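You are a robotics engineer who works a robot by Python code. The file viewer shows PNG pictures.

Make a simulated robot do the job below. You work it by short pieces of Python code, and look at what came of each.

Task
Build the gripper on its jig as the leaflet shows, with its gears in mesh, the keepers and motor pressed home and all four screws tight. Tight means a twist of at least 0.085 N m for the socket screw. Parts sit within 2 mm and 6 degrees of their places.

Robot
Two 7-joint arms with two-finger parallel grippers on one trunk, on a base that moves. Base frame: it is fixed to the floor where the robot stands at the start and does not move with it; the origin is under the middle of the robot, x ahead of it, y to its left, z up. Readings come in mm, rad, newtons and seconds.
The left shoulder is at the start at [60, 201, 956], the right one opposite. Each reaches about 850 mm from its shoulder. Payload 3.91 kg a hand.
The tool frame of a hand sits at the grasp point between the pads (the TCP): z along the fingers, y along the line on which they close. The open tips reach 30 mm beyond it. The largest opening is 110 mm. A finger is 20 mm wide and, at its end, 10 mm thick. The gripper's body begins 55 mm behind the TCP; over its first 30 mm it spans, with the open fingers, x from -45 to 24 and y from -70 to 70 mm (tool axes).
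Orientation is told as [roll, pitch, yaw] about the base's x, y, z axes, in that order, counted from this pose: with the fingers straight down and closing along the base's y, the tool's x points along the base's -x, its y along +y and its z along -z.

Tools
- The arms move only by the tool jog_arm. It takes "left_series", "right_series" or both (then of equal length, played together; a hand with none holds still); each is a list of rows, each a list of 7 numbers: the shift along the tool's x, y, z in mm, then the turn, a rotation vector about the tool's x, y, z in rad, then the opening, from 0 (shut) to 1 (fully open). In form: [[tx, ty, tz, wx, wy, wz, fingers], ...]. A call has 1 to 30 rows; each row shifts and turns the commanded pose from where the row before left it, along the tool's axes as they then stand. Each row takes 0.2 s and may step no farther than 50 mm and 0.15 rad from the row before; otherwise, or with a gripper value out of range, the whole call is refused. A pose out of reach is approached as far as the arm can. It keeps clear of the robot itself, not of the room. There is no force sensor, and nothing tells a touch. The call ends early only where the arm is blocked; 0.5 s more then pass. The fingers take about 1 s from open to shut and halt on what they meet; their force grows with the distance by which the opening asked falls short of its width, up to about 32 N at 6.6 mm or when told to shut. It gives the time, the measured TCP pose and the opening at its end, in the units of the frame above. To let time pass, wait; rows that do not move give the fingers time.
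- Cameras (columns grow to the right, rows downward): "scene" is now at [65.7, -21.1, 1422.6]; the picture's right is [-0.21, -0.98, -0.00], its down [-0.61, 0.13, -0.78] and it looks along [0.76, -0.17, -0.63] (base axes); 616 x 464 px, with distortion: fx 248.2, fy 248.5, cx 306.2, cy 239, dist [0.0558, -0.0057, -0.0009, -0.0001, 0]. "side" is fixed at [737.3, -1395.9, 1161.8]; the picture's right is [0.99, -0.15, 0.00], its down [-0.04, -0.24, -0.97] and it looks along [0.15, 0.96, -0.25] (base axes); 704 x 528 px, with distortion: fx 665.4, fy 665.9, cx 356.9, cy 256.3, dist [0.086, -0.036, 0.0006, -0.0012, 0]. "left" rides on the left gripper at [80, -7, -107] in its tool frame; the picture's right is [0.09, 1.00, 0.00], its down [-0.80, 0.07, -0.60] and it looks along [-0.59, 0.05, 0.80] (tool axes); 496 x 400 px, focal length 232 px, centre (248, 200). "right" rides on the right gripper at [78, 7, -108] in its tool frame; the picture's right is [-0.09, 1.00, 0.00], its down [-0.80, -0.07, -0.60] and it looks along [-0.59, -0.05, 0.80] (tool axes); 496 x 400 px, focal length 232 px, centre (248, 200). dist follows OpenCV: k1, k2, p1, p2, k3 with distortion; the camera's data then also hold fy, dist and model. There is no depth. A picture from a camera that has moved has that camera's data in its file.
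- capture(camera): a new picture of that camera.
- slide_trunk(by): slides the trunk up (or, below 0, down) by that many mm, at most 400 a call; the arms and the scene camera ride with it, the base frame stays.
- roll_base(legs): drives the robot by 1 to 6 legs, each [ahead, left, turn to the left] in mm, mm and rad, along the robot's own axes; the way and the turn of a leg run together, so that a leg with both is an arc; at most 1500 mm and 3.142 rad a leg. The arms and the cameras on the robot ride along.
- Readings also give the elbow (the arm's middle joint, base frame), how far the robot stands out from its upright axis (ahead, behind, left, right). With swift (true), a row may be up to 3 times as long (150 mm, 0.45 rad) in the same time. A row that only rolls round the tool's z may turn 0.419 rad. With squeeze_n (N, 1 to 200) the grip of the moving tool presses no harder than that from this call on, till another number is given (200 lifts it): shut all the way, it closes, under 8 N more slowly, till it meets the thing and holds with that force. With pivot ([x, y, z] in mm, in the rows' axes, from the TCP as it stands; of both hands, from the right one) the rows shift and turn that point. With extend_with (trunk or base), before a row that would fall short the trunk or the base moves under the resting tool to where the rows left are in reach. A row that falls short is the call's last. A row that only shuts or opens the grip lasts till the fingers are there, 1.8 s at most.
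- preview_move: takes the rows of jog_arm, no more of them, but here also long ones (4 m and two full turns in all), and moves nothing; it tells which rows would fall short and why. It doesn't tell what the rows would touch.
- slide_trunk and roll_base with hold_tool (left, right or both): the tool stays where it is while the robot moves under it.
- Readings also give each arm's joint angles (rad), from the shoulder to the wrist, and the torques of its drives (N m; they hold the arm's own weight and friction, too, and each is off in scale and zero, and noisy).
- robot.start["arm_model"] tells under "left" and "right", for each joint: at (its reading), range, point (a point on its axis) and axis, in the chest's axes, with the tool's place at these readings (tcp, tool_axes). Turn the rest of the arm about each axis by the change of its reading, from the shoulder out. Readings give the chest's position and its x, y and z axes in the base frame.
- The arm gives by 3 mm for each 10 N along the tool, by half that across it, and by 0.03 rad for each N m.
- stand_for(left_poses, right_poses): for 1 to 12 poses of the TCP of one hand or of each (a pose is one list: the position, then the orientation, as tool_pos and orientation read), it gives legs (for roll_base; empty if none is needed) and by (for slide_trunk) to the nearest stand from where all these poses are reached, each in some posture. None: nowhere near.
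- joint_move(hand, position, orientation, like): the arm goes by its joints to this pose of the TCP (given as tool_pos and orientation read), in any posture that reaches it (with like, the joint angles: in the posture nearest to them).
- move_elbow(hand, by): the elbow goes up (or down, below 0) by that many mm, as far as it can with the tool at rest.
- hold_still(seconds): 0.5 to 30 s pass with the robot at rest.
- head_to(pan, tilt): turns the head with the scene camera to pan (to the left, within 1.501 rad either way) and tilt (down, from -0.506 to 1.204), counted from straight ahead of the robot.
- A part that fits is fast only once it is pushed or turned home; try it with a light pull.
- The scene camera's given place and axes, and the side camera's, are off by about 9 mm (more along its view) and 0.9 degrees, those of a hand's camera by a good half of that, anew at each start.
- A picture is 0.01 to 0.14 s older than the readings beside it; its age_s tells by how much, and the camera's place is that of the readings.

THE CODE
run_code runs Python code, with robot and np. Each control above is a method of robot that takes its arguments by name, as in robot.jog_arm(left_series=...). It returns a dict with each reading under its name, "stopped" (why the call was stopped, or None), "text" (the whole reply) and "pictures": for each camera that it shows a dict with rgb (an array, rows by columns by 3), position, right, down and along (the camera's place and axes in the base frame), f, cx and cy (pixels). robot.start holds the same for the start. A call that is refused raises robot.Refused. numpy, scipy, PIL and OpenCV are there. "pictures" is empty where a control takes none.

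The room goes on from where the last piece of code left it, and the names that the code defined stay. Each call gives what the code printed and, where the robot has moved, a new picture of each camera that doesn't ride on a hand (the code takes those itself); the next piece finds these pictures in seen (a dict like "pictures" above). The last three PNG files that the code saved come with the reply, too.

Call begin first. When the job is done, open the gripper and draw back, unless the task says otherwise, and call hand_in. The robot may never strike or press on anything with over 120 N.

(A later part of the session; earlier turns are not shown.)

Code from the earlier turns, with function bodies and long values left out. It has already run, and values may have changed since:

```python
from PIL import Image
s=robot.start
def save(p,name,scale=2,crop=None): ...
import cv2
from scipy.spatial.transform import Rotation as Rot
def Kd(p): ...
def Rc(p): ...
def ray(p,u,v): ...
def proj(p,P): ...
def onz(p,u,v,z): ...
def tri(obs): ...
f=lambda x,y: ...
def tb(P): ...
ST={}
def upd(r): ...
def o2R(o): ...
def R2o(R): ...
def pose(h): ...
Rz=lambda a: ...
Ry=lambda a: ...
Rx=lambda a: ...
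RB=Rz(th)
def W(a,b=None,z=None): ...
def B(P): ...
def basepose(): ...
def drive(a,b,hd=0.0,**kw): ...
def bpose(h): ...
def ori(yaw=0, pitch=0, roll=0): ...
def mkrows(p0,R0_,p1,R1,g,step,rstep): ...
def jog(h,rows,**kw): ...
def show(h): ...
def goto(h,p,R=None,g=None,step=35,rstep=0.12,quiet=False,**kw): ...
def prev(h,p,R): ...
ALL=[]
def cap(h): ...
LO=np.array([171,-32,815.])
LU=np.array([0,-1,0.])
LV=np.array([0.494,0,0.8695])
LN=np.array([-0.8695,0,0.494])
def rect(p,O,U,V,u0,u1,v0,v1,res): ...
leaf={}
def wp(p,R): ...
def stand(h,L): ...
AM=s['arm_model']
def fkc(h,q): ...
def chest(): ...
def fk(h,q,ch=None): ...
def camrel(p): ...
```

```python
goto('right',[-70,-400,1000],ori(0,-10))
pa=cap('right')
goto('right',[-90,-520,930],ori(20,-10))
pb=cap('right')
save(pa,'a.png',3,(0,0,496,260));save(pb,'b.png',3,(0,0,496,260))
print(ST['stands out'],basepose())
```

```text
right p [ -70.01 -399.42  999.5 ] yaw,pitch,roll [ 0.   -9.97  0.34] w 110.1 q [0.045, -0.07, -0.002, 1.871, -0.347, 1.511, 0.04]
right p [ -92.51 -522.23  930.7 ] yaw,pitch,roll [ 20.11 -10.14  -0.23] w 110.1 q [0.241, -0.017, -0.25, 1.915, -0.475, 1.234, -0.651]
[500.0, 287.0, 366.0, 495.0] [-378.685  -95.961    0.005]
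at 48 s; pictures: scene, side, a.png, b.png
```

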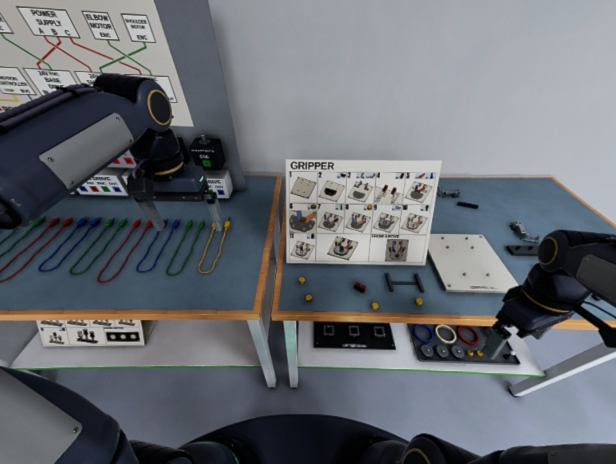

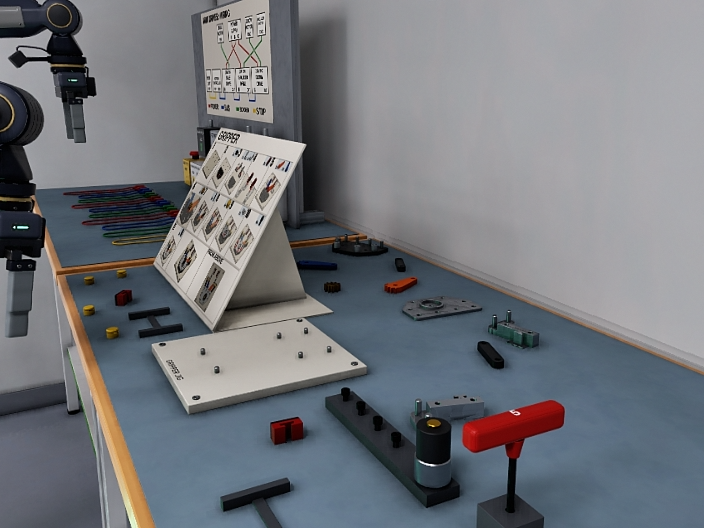

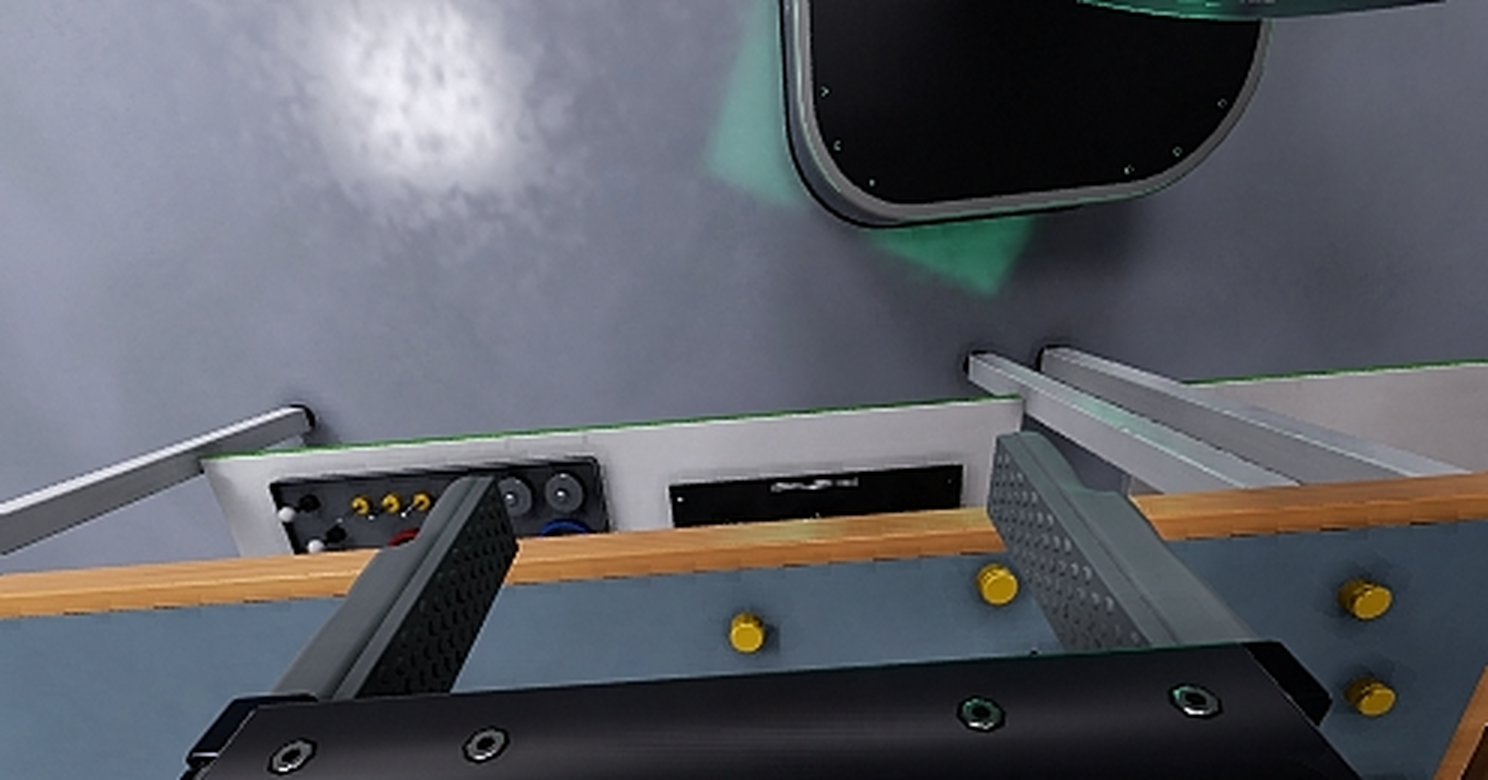

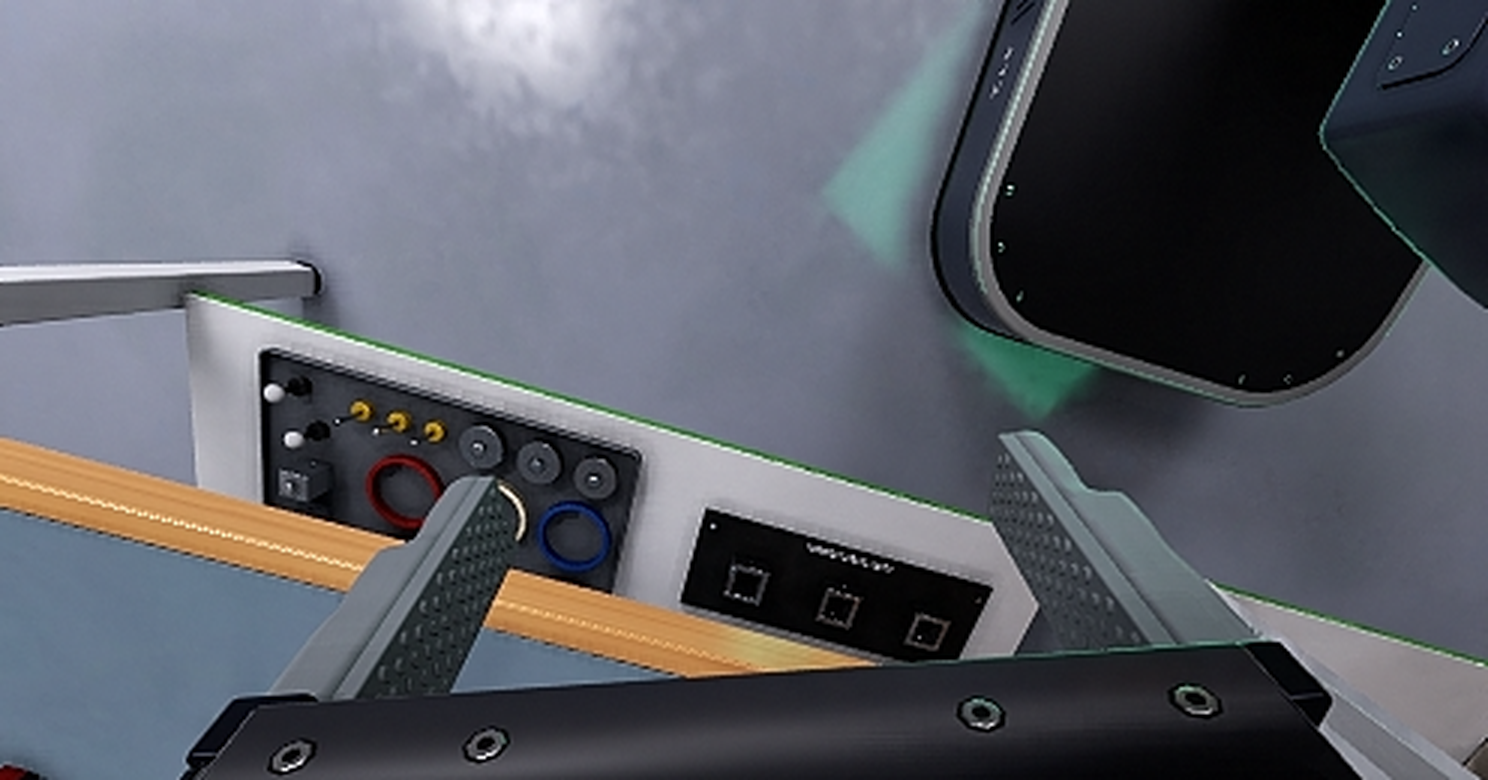

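```python
def T3(*o,k=3): return tri([(p,(u+.5)/k-.5,(v+.5)/k-.5) for p,u,v in o])
bp=basepose()
for k,(a,b) in dict(s1=((825,91),(1010,189)),s2=((838,145),(1000,247)),s3=((872,183),(1020,297)),s4=((1129,169),(1241,379)),s5=((1177,151),(1288,379)),s6=((1222,103),(1340,353)),shelfR=((203,460),(188,292)),foot=((305,418),(312,277)),blk=((670,486),(709,508)),blk2=((962,465),(990,588))).items():
    X,e=T3((pa,*a),(pb,*b)); print(k,X,e,X[:2]-bp[:2])
for u,v in [(786,100),(800,170),(830,210),(870,226),(1000,218)]:
    print([ (onz(pa,u/3,v/3,z)[:2]-bp[:2]).round() for z in (30,60,100)])
for u,v in [(960,120),(935,200),(932,260),(945,300),(980,328)]:
    print('b',[ (onz(pb,u/3,v/3,z)[:2]-bp[:2]).round() for z in (30,60,100)])
for u,v in [(1000,397),(600,425),(1300,373)]:
    print('shelf',[ (onz(pa,u/3,v/3,z)).round() for z in (150,200,250)])
for u,v in [(700,520),(1400,480),(100,570)]:
    print('edge',[ (onz(pa,u/3,v/3,z)).round() for z in (780,805)])
```

```text
s1 [-274.068 -304.71   219.851] [0.49, 0.49] [ 104.617 -208.749]
s2 [-223.466 -292.802  222.125] [0.53, 0.53] [ 155.219 -196.841]
s3 [-183.33  -260.161  246.885] [0.27, 0.27] [ 195.355 -164.201]
s4 [-172.325   20.365  228.341] [0.65, 0.65] [206.36  116.326]
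s5 [-185.08    66.127  234.036] [0.26, 0.26] [193.605 162.087]
s6 [-224.371  106.656  230.467] [0.25, 0.25] [154.313 202.616]
shelfR [   45.903 -1112.382   251.648] [0.49, 0.49] [  424.588 -1016.421]
foot [   42.647 -1125.361     1.133] [1.34, 1.34] [  421.332 -1029.401]
blk [ 124.995 -519.675  267.12 ] [0.76, 0.76] [ 503.68  -423.714]
blk2 [ 138.959 -147.009  240.669] [0.91, 0.91] [517.644 -51.048]
[array([  81., -239.]), array([  85., -241.]), array([  91., -243.])]
[array([ 159., -225.]), array([ 162., -227.]), array([ 165., -230.])]
[array([ 209., -187.]), array([ 210., -190.]), array([ 212., -194.])]
[array([ 233., -133.]), array([ 234., -137.]), array([ 235., -143.])]
[array([240.,  44.]), array([240.,  35.]), array([240.,  22.])]
b [array([  26., -244.]), array([  32., -249.]), array([  40., -257.])]
b [array([ 112., -241.]), array([ 116., -246.]), array([ 120., -254.])]
b [array([ 177., -218.]), array([ 178., -225.]), array([ 180., -233.])]
b [array([ 217., -183.]), array([ 218., -191.]), array([ 218., -201.])]
b [array([ 237., -124.]), array([ 237., -133.]), array([ 237., -145.])]
shelf [array([ 77., -74., 150.]), array([ 66., -90., 200.]), array([  56., -107.,  250.])]
shelf [array([  67., -621.,  150.]), array([  57., -609.,  200.]), array([  47., -597.,  250.])]
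shelf [array([ 80., 319., 150.]), array([ 69., 283., 200.]), array([ 58., 246., 250.])]
edge [array([  -7., -430.,  780.]), array([ -16., -427.,  805.])]
edge [array([  1., -81., 780.]), array([  -8., -104.,  805.])]
edge [array([  -6., -756.,  780.]), array([ -15., -729.,  805.])]
at 48 s; pictures: none, as the robot has not moved
```

```python
goto('right',[20,-400,1060],ori(0,0))
upd(robot.slide_trunk(by=185)); show('right'); show('left'); print(ST['trunk travel left (down, up)'],ST['chest position'])
drive(-290,-96,0)
prev('right',[440,-250,1250],ori(0,10))
```

```text
right p [  20.82 -399.4  1058.4 ] yaw,pitch,roll [ 0.06 -0.29  0.06] w 110.1 q [-0.021, 0.077, 0.01, 1.534, -0.349, 1.548, 0.045]
right p [  23.09 -399.87 1243.5 ] yaw,pitch,roll [-0.06 -0.    0.11] w 110.1 q [-0.003, 0.072, 0.028, 1.539, -0.351, 1.543, 0.045]
left p [  76.3  136.  1266.8] yaw,pitch,roll [ 0.23 -0.11  0.06] w 110.0 q [-0.188, 0.271, 0.035, 1.307, -0.351, 1.641, 0.211]
[-585.0, 5.0] [35.2, -290.6, 1140.2]
base [-292.87   -97.265   -0.004]
right hand would fall short: row 4 (row 4: joint 4 at its end (1 is at the shoulder); short by 76.0 mm and 0.035 rad; no clear posture reaches the last pose from here; it does with the base 200.0 mm ahead and 0.0 to the left; it does with the tool turned by [0.175, -0.489, 0.0] rad about the base axes; with extend_with the robot looks for a place from which the rows are in reach)
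at 55 s; pictures: scene, side
```

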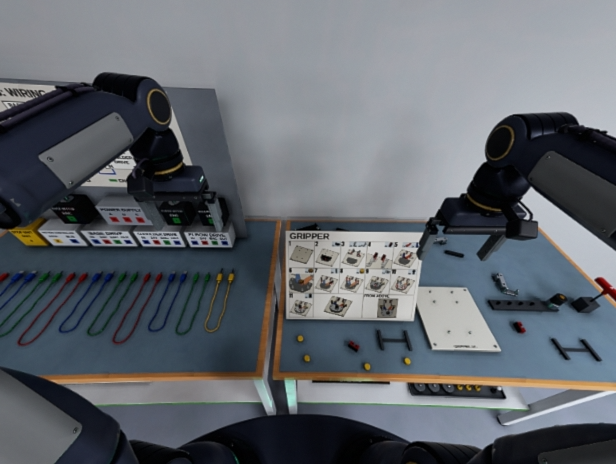

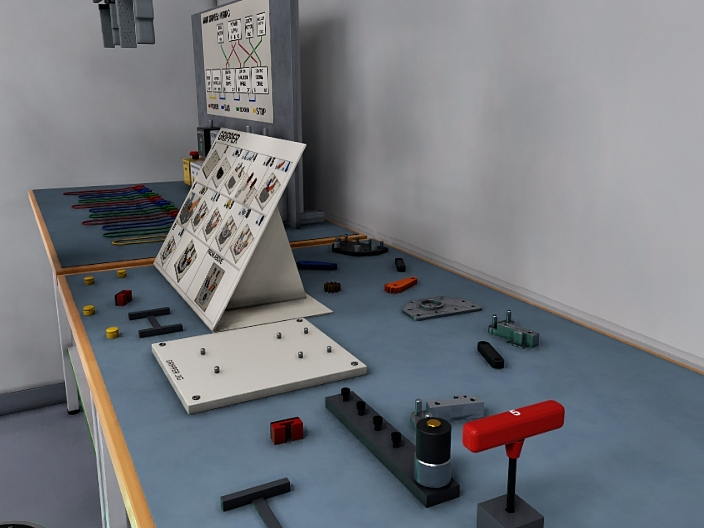

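```python
goto('right',[200,-300,1200],ori(0,10))
goto('right',[385,-250,1160],ori(0,10))
p1=cap('right')
goto('right',[370,-120,1160],ori(0,10))
p2=cap('right')
def up(p,name,k=3,rows=235):
    save(np.ascontiguousarray(np.rot90(p['rgb'][:rows],2)),name,k)
up(p1,'a.png');up(p2,'b.png')
def top(p,a0,a1,b0,b1,z,res):
    # map view: a upward, b to the left
    return rect(p,np.array([0,0,z]),np.array([0,-1.,0]),np.array([1.,0,0]),-b1,-b0,a0,a1,res)
Image.fromarray(top(p2,350,720,-450,50,808,3)).save('c.png')
```

```text
right p [ 199.7  -298.14 1198.2 ] yaw,pitch,roll [-0.06  9.85 -0.17] w 110.1 q [-0.15, 0.3, 0.101, 1.524, -0.435, 1.257, 0.339]
right p [ 383.24 -252.38 1162.  ] yaw,pitch,roll [-0.06  9.85 -0.17] w 110.1 q [-0.187, 0.958, 0.08, 0.613, -0.447, 1.48, 0.218]
right p [ 369.36 -118.22 1161.  ] yaw,pitch,roll [-0.11 10.43  0.23] w 110.1 q [-0.4, 1.091, 0.065, 0.506, -0.447, 1.522, 0.414]
at 59 s; pictures: scene, side, a.png, b.png, c.png
```

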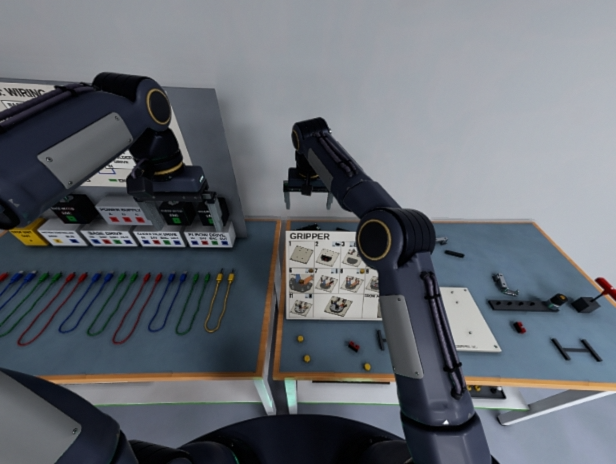

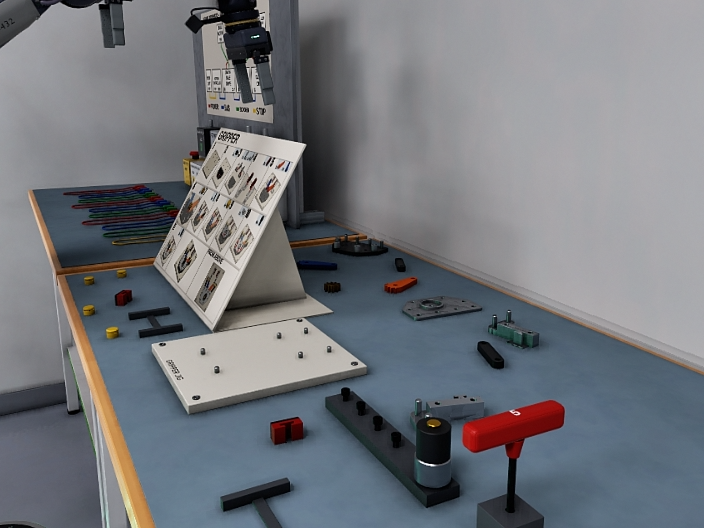

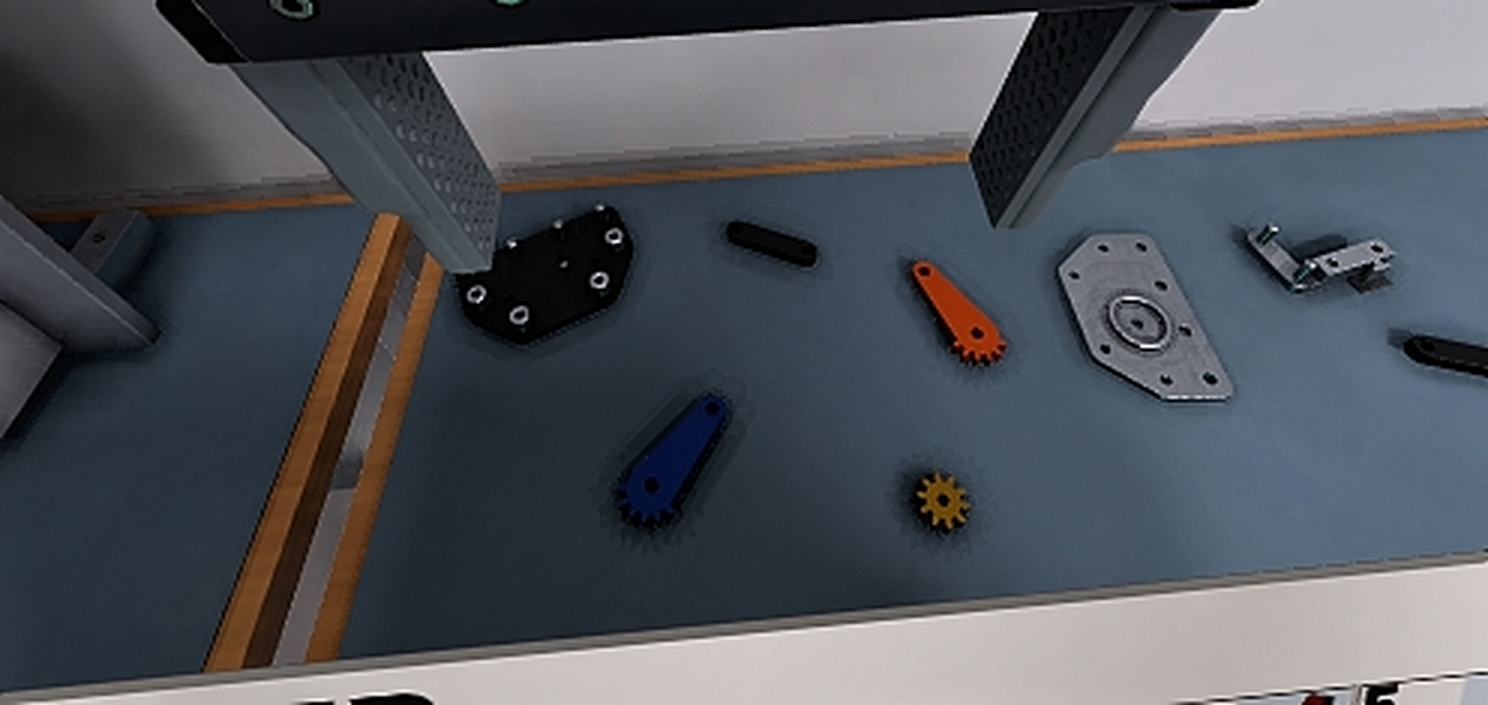

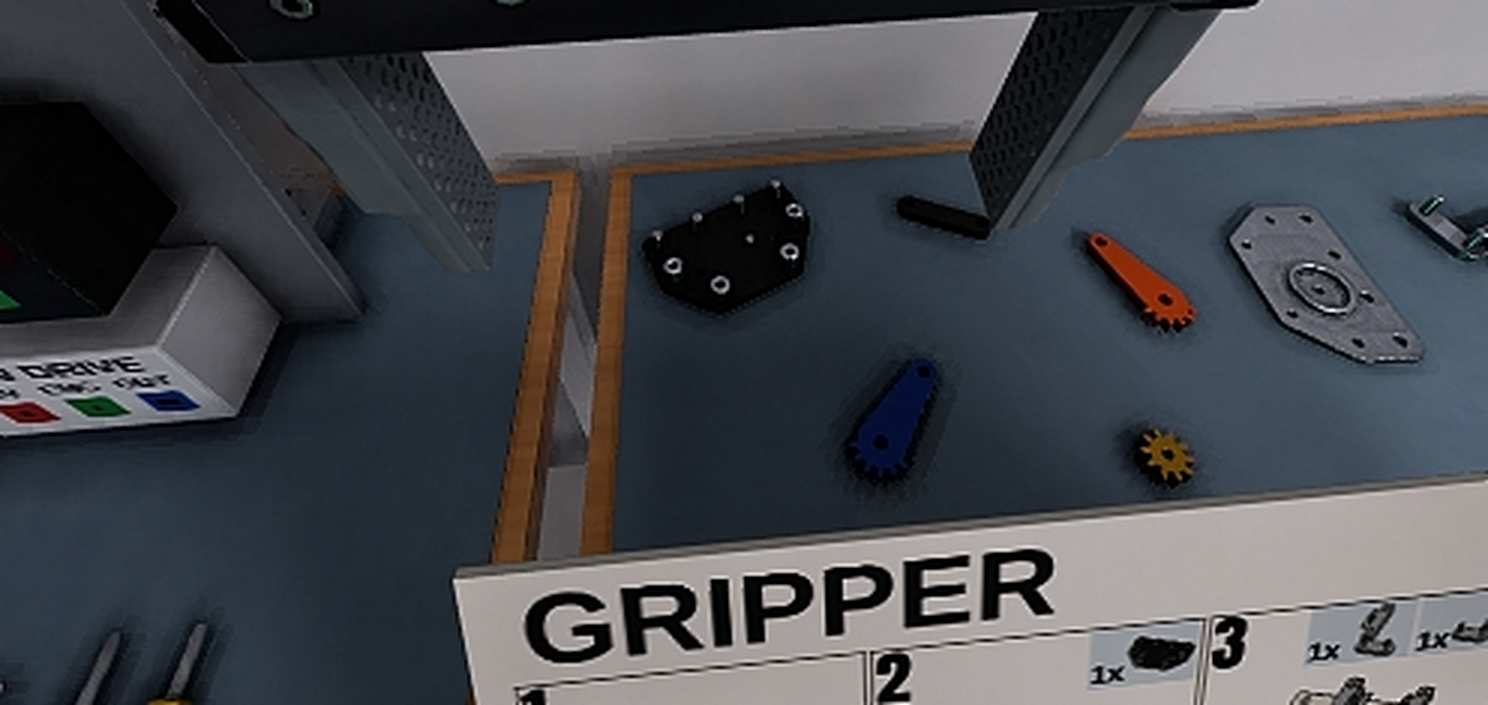

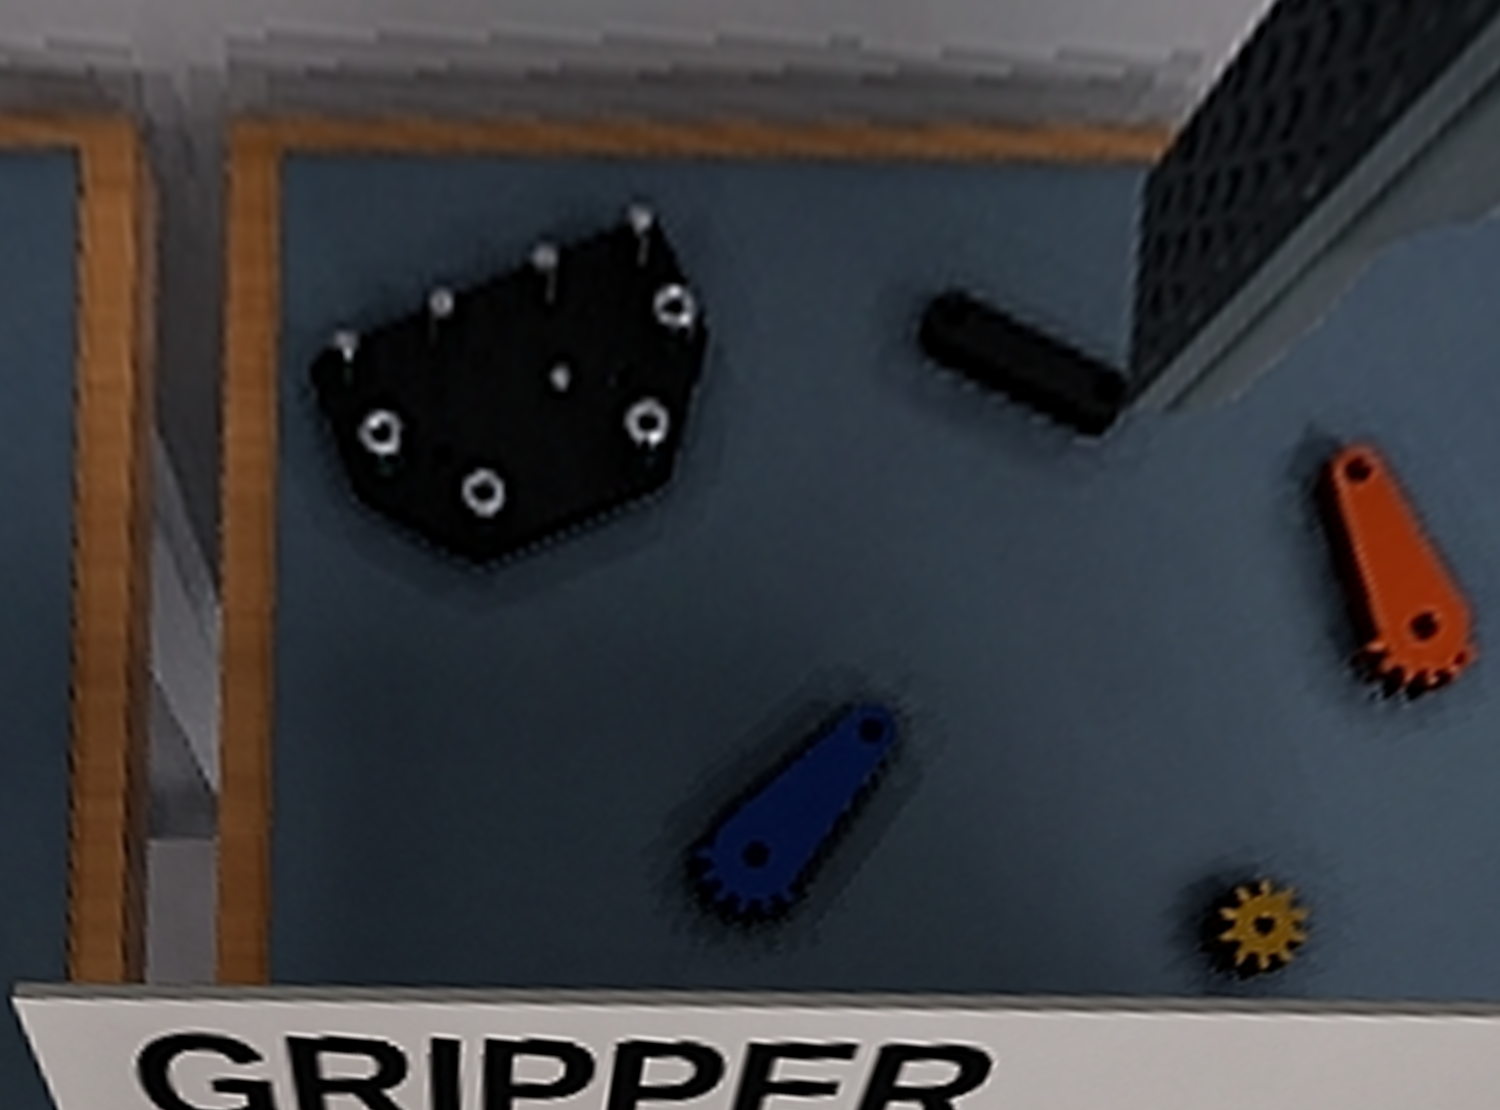

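```python
goto('right',[300,-250,1190],ori(0,10))
goto('right',[100,-300,1190],ori(0,20))
drive(-370,-96,0)
upd(robot.slide_trunk(by=-130)); show('right')
def spin(R,deg): return R@Rz(np.radians(deg))
calR=[]
C0=LO+230*LU+190*LV
specs=[(0,45,0,130,0,0),(0,45,45,130,-20,0),(0,45,85,130,-30,-20),(-20,50,45,120,30,-10),(-20,40,0,160,60,20),(-20,50,-45,120,60,0),(0,45,-85,130,40,-20),(15,45,-45,130,0,0),(20,35,0,110,-20,10),(20,25,40,120,-30,0),(0,20,0,110,0,0),(0,65,0,120,20,20)]
for yw,pt,sp,d,du,dv in specs:
    R=spin(ori(yw,pt),sp); P=C0+du*LU+dv*LV+d*LN
    goto('right',P,R,quiet=True); calR.append(cap('right'))
show('right')
Image.fromarray(np.vstack([np.hstack([p['rgb'][:240] for p in calR[i:i+3]]) for i in range(0,12,3)])).save('a.png')
```

```text
right p [ 303.27 -251.31 1190.4 ] yaw,pitch,roll [ 0.11 10.03  0.4 ] w 110.1 q [-0.213, 0.646, 0.091, 1.08, -0.442, 1.356, 0.33]
right p [  97.14 -300.55 1190.1 ] yaw,pitch,roll [ 0.17 19.71 -0.23] w 110.1 q [-0.227, -0.066, 0.084, 1.991, -0.499, 1.026, 0.466]
base [-366.467  -97.66     0.005]
right p [  23.   -298.54 1061.1 ] yaw,pitch,roll [ 0.4 19.6 -0.4] w 110.1 q [-0.216, -0.063, 0.093, 1.986, -0.496, 1.03, 0.463]
right p [ 169.83 -283.54 1056.3 ] yaw,pitch,roll [-0.52 65.09  0.63] w 110.1 q [-0.517, 0.204, -0.349, 2.124, -2.384, 0.405, 2.248]
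at 87 s; pictures: scene, side, a.png
```

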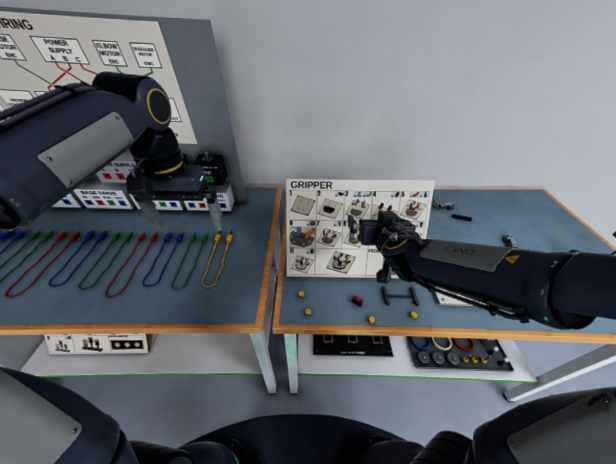

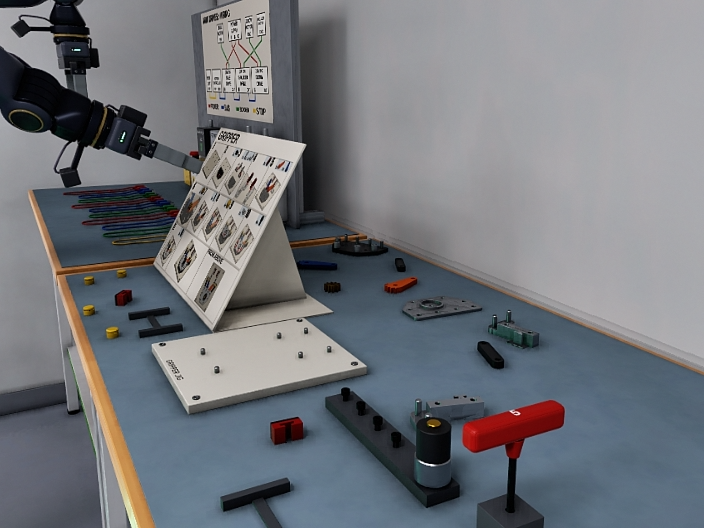

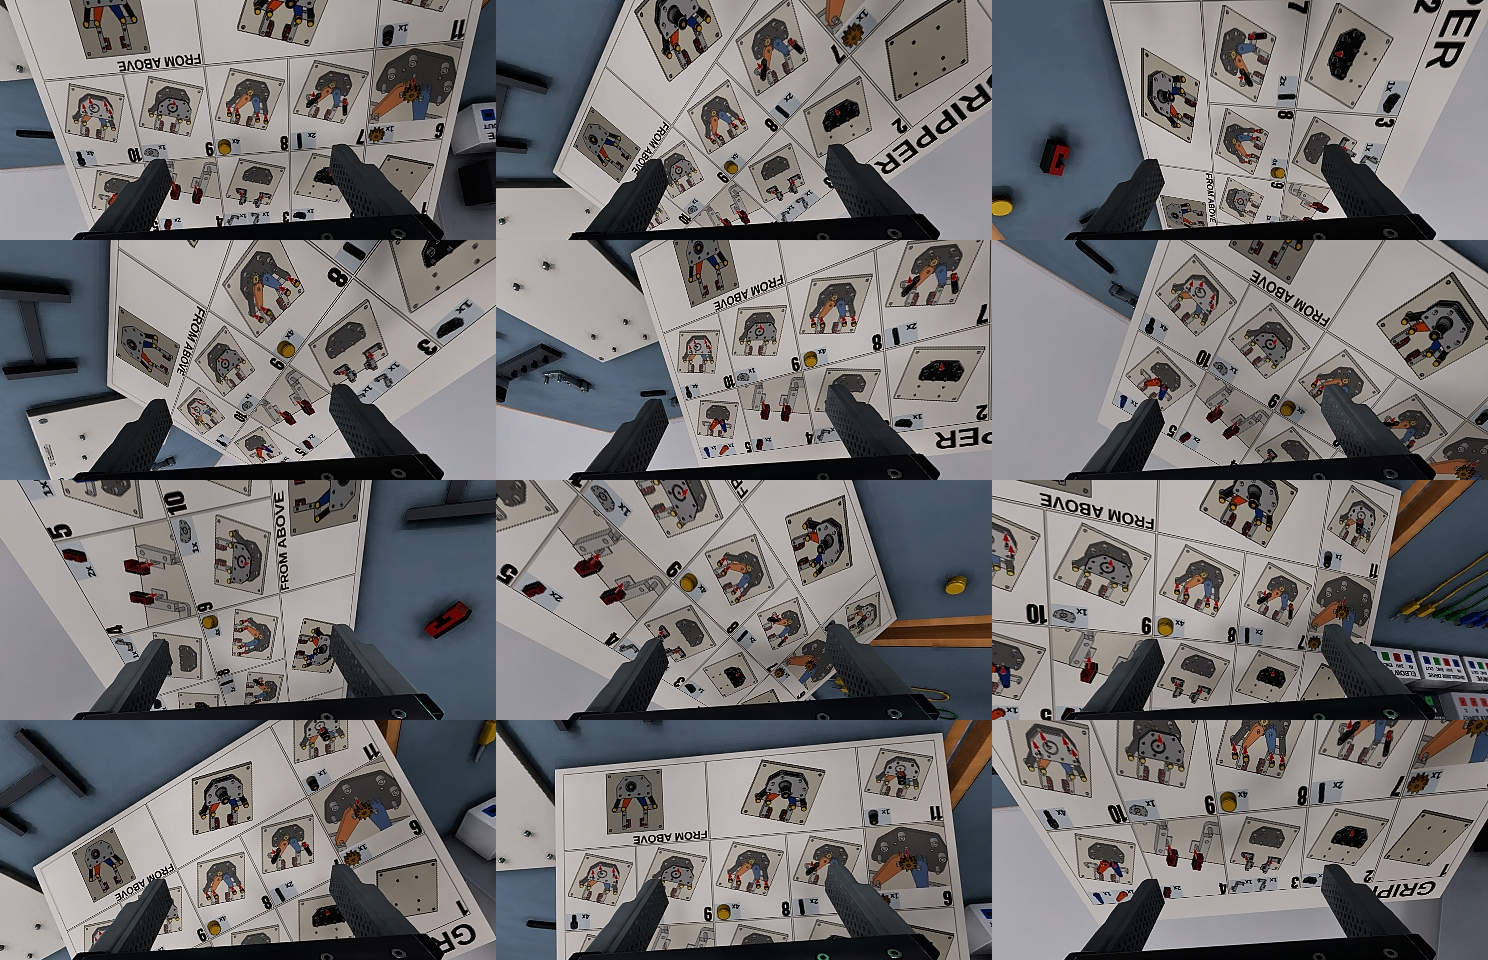

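```python
from scipy.sparse import lil_matrix
def nominal(h):
    L=[p for p in ALL if p['cam']==h]
    t=np.mean([(p['position']-p['tp'])@p['tR'] for p in L],0)
    R=Rot.from_matrix([p['tR'].T@Rc(p) for p in L]).mean().as_matrix()
    return t,R
NOM={'right':nominal('right')}
print(NOM, np.std([camrel(p)[0] for p in ALL if p['cam']=='right'],0),np.std([camrel(p)[1] for p in ALL if p['cam']=='right'],0))
def orth(R):
    u,_,vt=np.linalg.svd(R);return u@vt
def fused(p):
    t,R=NOM[p['cam']]
    raw=p.get('raw',p)
    Rt=Rot.from_matrix([orth(Rc(raw))@R.T,p['tR']]).mean().as_matrix()
    return 0.5*(p['tp']+raw['position']-Rt@t),Rt
GM={}
m=np.full((400,496),255,np.uint8)
cv2.fillPoly(m,[np.array([[0,400],[0,240],[72,226],[88,222],[120,178],[148,154],[170,154],[178,180],[158,226],[345,212],[325,170],[329,139],[352,139],[385,165],[418,208],[430,208],[448,230],[496,240],[496,400]])],0)
GM['right']=m
def withpose(p,c,R):
    q=dict(p);q['position']=c;q['right'],q['down'],q['along']=R.T;return q
def hp(img,s1=1.0,s2=8):
    g=np.log(img.astype(np.float32).mean(2)+10)
    return cv2.GaussianBlur(g,(0,0),s1)-cv2.GaussianBlur(g,(0,0),s2)
def rectm(p,O,U,V,box,res):
    I=rect(p,O,U,V,*box,res)
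    q=dict(p);q['rgb']=GM[p['cam']]
    M=rect(q,O,U,V,*box,res)>250
    return I,M
def peak(r):
    _,mx,_,(x,y)=cv2.minMaxLoc(r)
    if not(0<x<r.shape[1]-1 and 0<y<r.shape[0]-1): return None
    P=r[y-1:y+2,x-1:x+2].astype(float)
    g=np.array([(P[1,2]-P[1,0])/2,(P[2,1]-P[0,1])/2])
    H=np.array([[P[1,2]+P[1,0]-2*P[1,1],(P[2,2]+P[0,0]-P[0,2]-P[2,0])/4],[0,P[2,1]+P[0,1]-2*P[1,1]]]);H[1,0]=H[0,1]
    if np.linalg.eigvalsh(H).max()>-1e-4: return None
    d=-np.linalg.solve(H,g)
    if abs(d).max()>1.2: return None
    return x+d[0],y+d[1],mx
def matchset(pics,O,U,V,box,res=2,half=14,srch=24,nf=150,thr=0.8):
    RI=[rectm(p,O,U,V,box,res) for p in pics]
    H=[hp(I,1.6,10) for I,M in RI]; Ms=[cv2.erode(M.astype(np.uint8),np.ones((2*half+9,2*half+9),np.uint8),borderValue=0)>0 for I,M in RI]
    obs=[];pts=[];taken=np.zeros(H[0].shape,np.uint8)
    for i in range(len(pics)):
        mk=(Ms[i]&(taken==0)).astype(np.uint8); mk[:half+srch+1]=0;mk[-half-srch-1:]=0;mk[:,:half+srch+1]=0;mk[:,-half-srch-1:]=0
        c=cv2.goodFeaturesToTrack(H[i],nf,0.1,20,mask=mk,blockSize=11)
        if c is None: continue
        for x,y in c[:,0].astype(int):
            T=H[i][y-half:y+half+1,x-half:x+half+1];o=[]
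            for j in range(len(pics)):
                if not Ms[j][y,x]: continue
                r=peak(cv2.matchTemplate(H[j][y-half-srch:y+half+srch+1,x-half-srch:x+half+srch+1],T,cv2.TM_CCOEFF_NORMED))
                if r is None or r[2]<thr: continue
                u=box[0]+(x+r[0]-srch)/res; v=box[3]-(y+r[1]-srch)/res
                o.append((j,len(pts),*proj(pics[j],O+u*U+v*V)[0]))
            if len(o)>=3:
                obs+=o;pts.append([box[0]+x/res,box[3]-y/res]);cv2.circle(taken,(int(x),int(y)),20,1,-1)
    return np.array(obs),np.array(pts)
def bundle(pics,obs,pts,O,U,V,X0,freef=True):
    n=len(pics);m=len(pts);TP=[fused(p) for p in pics]
    tp=np.array([t[0] for t in TP]);tR=np.array([t[1] for t in TP]);ji=obs[:,0].astype(int);pi=obs[:,1].astype(int)
    N=np.cross(U,V)
    def un(x):
        Xt=X0[0]+x[:3];XR=Rot.from_rotvec(x[3:6]).as_matrix()@X0[1]
        d=x[11:11+6*n].reshape(n,6);Rt=Rot.from_rotvec(d[:,3:]).as_matrix()@tR
        c=tp+d[:,:3]+Rt@Xt;R=Rt@XR
        uv=pts+x[11+6*n:].reshape(m,2)
        P=O+uv[:,:1]*U+uv[:,1:]*V+(x[6]+x[7]*(uv[:,:1]-200)/200+x[8]*(uv[:,1:]-150)/150)*N
        return Xt,XR,c,R,P,d
    def res(x):
        Xt,XR,c,R,P,d=un(x)
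        Y=np.einsum('ni,nij->nj',P[pi]-c[ji],R[ji]);xy=Y[:,:2]/Y[:,2:]
        xy=xy*(1+x[10]*(xy**2).sum(1,keepdims=True))
        e=(xy*(232.1+x[9])+[248,200]-obs[:,2:])/0.15
        e=e/np.sqrt(np.sqrt(1+(e**2).sum(1,keepdims=True)/4))
        return np.r_[e.ravel(),(d/[.45,.45,.45,.0007,.0007,.0007]).ravel(),x[9]/(3 if freef else 1e-3),x[10]/(0.02 if freef else 1e-6)]
    S=lil_matrix((2*len(obs)+6*n+2,11+6*n+2*m),dtype=int)
    for k,(j,i) in enumerate(zip(ji,pi)):
        S[2*k:2*k+2,:11]=1;S[2*k:2*k+2,11+6*j:17+6*j]=1;S[2*k:2*k+2,11+6*n+2*i:13+6*n+2*i]=1
    for k in range(6*n): S[2*len(obs)+k,11+k]=1
    S[-2,9]=1;S[-1,10]=1
    from scipy.optimize._numdiff import approx_derivative,group_columns
    import scipy.sparse as sp
    gr=group_columns(S);x=np.zeros(S.shape[1])
    for it in range(12):
        J=approx_derivative(res,x,sparsity=(S,gr),method='2-point',abs_step=1e-6);r=res(x)
        A=(J.T@J).toarray();x=x-np.linalg.solve(A+1e-6*np.eye(len(x)),J.T@r)
    r=res(x);Xt,XR,c,R,P,d=un(x)
    print('n',len(obs),'med px',np.median(np.abs(r[:2*len(obs)]))*.15,'x',x[:3],x[3:6]*1000,'plane',x[6:9],'f,k',x[9:11],'sd',np.sqrt(np.diag(np.linalg.inv(A))[:11]))
    print('pose resid',d[:,:3].std(0),d[:,3:].std(0)*1000)
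    return (Xt,XR),c,R,x,d
box=(0,450,0,315)
obs,pts=matchset(calR,LO,LU,LV,box);print(len(obs),len(pts))
X,c,R,x,d=bundle(calR,obs,pts,LO,LU,LV,NOM['right'])
```

```text
{'right': (array([  77.905,    7.207, -108.138]), array([[-0.088, -0.801, -0.592],
       [ 0.996, -0.071, -0.052],
       [-0.   , -0.595,  0.804]]))} [0.925 1.043 0.705] [0.001 0.002 0.001]
1523 242
n 1523 med px 0.31344322910093175 x [-0.173 -0.664 -2.72 ] [-1.767 -3.612 -0.678] plane [ 3.359  0.997 -1.273] f,k [0.843 0.   ] sd [0.451 0.266 0.654 0.001 0.001 0.001 0.842 0.178 0.13  0.346 0.001]
pose resid [0.387 0.286 0.29 ] [0.63  0.377 0.49 ]
at 87 s; pictures: none, as the robot has not moved
```

```python
def replane(x,O,U,V):
    N=np.cross(U,V);O2=O+(x[6]-x[7]-x[8])*N;U2=U+x[7]/200*N;V2=V+x[8]/150*N
    U2/=np.linalg.norm(U2);V2-=U2*(U2@V2);V2/=np.linalg.norm(V2);return O2,U2,V2
def refined(p,X):
    q=dict(p);q['raw']=p.get('raw',p);tp,tR=fused(q)
    q=withpose(q,tp+tR@X[0],tR@X[1]);q['ftp']=tp;q['ftR']=tR;return q
PL=replane(x,LO,LU,LV);print(PL)
pics=[refined(p,X) for p in calR+list(leaf.values())]
obs,pts=matchset(pics,*PL,box,srch=8,thr=0.88,half=16)
X,c,R,x,d=bundle(pics,obs,pts,*PL,NOM['right'])
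PL=replane(x,*PL)
pics=[withpose(p,c[i],R[i]) for i,p in enumerate(pics)]
obs,pts=matchset(pics,*PL,box,srch=5,thr=0.88,half=16)
X,c,R,x,d=bundle(pics,obs,pts,*PL,NOM['right'])
X,c,R,x,d=bundle(pics,obs,pts,*PL,NOM['right'],freef=False)
print(d[:,:3]);PL=replane(x,*PL);print(PL)
pics=[withpose(p,c[i],R[i]) for i,p in enumerate(pics)]
acc=0;w=0
for p in pics:
    I,M=rectm(p,*PL,(-10,460,-10,325),3.3);k=M[...,None]/np.linalg.norm(p['position']-PL[0]-200*PL[1]-150*PL[2])**2;acc=acc+I*k;w=w+k
Image.fromarray(np.clip(acc/(w+1e-12)*1.3,0,255).astype(np.uint8)).save('a.png')
```

```text
(array([167.84 , -32.   , 816.795]), array([-0.004, -1.   ,  0.002]), array([ 0.501, -0.   ,  0.865]))
n 2453 med px 0.41740407043094535 x [ 0.174 -0.596 -1.909] [-1.569 -5.888 -0.775] plane [ 0.916  0.519 -0.148] f,k [ 0.357 -0.   ] sd [0.26  0.221 0.467 0.001 0.001 0.001 0.478 0.134 0.104 0.189 0.   ]
pose resid [0.357 0.256 0.313] [0.598 0.235 0.532]
n 2162 med px 0.36866149067983667 x [-0.322  0.012 -2.356] [ 0.997 -5.494 -0.697] plane [ 0.978  1.146 -0.078] f,k [ 0.083 -0.001] sd [0.262 0.225 0.467 0.001 0.001 0.001 0.479 0.144 0.109 0.19  0.   ]
pose resid [0.438 0.356 0.284] [0.513 0.26  0.549]
n 2162 med px 0.36479793952600503 x [-0.523 -0.056 -2.479] [ 0.794 -4.781 -0.82 ] plane [ 1.02   1.055 -0.091] f,k [ 0. -0.] sd [0.23  0.225 0.458 0.001 0.001 0.001 0.477 0.144 0.109 0.001 0.   ]
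pose resid [0.439 0.359 0.279] [0.506 0.299 0.517]
[[ 0.098  0.259 -0.156]
 [-0.409 -0.772 -0.187]
 [ 0.119  0.648  0.043]
 [-0.472  0.201  0.164]
 [-0.029 -0.085  0.103]
 [ 0.491 -0.21  -0.364]
 [ 0.412 -0.434 -0.388]
 [-0.806 -0.051  0.287]
 [ 0.226  0.162 -0.304]
 [ 0.097 -0.073 -0.057]
 [-0.074 -0.198  0.166]
 [-1.425  0.629  0.358]
 [ 0.224 -0.259  0.024]
 [ 0.298 -0.034 -0.235]
 [ 0.695 -0.254  0.492]
 [ 0.042 -0.623 -0.22 ]
 [ 0.199  0.192 -0.623]
 [ 0.201 -0.244  0.063]
 [ 0.26  -0.129 -0.055]
 [-0.36   0.102  0.351]
 [-0.043  0.696  0.077]
 [ 0.356  0.131  0.502]
 [ 0.071  0.017 -0.137]
 [-0.17   0.332  0.095]]
(array([167.32 , -31.997, 817.096]), array([-0.011, -1.   ,  0.006]), array([ 0.503, -0.   ,  0.864]))
at 87 s; pictures: a.png
```

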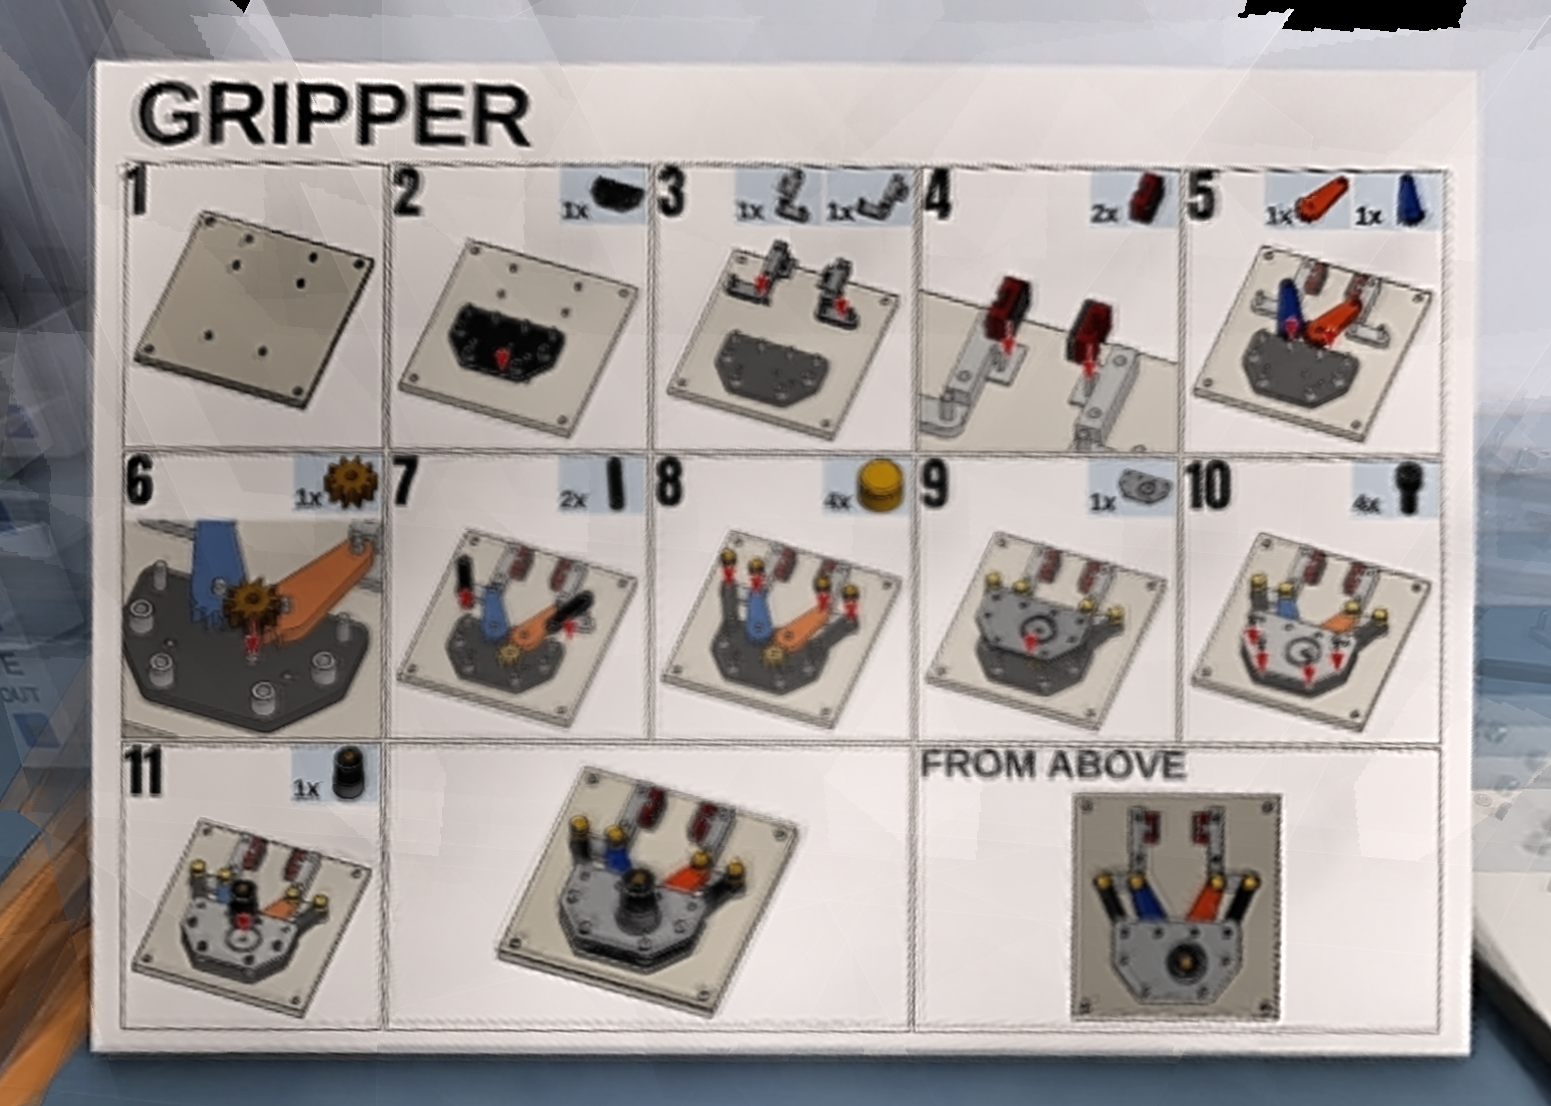

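```python
obs,pts=matchset(pics,*PL,box,srch=8,thr=0.85,half=16)
ji=obs[:,0].astype(int);pi=obs[:,1].astype(int)
def onplane(p,u,v,PL):
    o,r=ray(p,u,v);N=np.cross(PL[1],PL[2]);P=o+r*((PL[0]-o)@N)/(r@N);return np.array([(P-PL[0])@PL[1],(P-PL[0])@PL[2]])
uv=np.array([onplane(pics[j],u,v,PL) for j,(u,v) in zip(ji,obs[:,2:])])
mean=np.array([np.median(uv[pi==i],0) for i in range(len(pts))])
E=np.array([proj(pics[j],PL[0]+mean[i][0]*PL[1]+mean[i][1]*PL[2])[0] for j,i in zip(ji,pi)])-obs[:,2:]
tiles=[]
for j in range(12):
    im=np.ascontiguousarray(pics[j]['rgb'][:240]//2+100)
    for (u,v),e in zip(obs[ji==j,2:],E[ji==j]): cv2.arrowedLine(im,(int(u),int(v)),(int(u+15*e[0]),int(v+15*e[1])),(255,0,0),1)
    tiles.append(im)
Image.fromarray(np.vstack([np.hstack(tiles[i:i+3]) for i in range(0,12,3)])).save('a.png')
print([round(np.median(abs(E[ji==j])),2) for j in range(len(pics))])
```

```text
[np.float64(0.12), np.float64(0.6), np.float64(1.45), np.float64(0.45), np.float64(0.11), np.float64(1.42), np.float64(1.79), np.float64(0.55), np.float64(0.6), np.float64(0.9), np.float64(0.22), np.float64(0.46), np.float64(0.24), np.float64(0.27), np.float64(0.33), np.float64(0.27), np.float64(0.34), np.float64(0.55), np.float64(0.42), np.float64(0.26), np.float64(0.65), np.float64(1.0), np.float64(0.3), np.float64(0.22)]
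at 87 s; pictures: a.png
```

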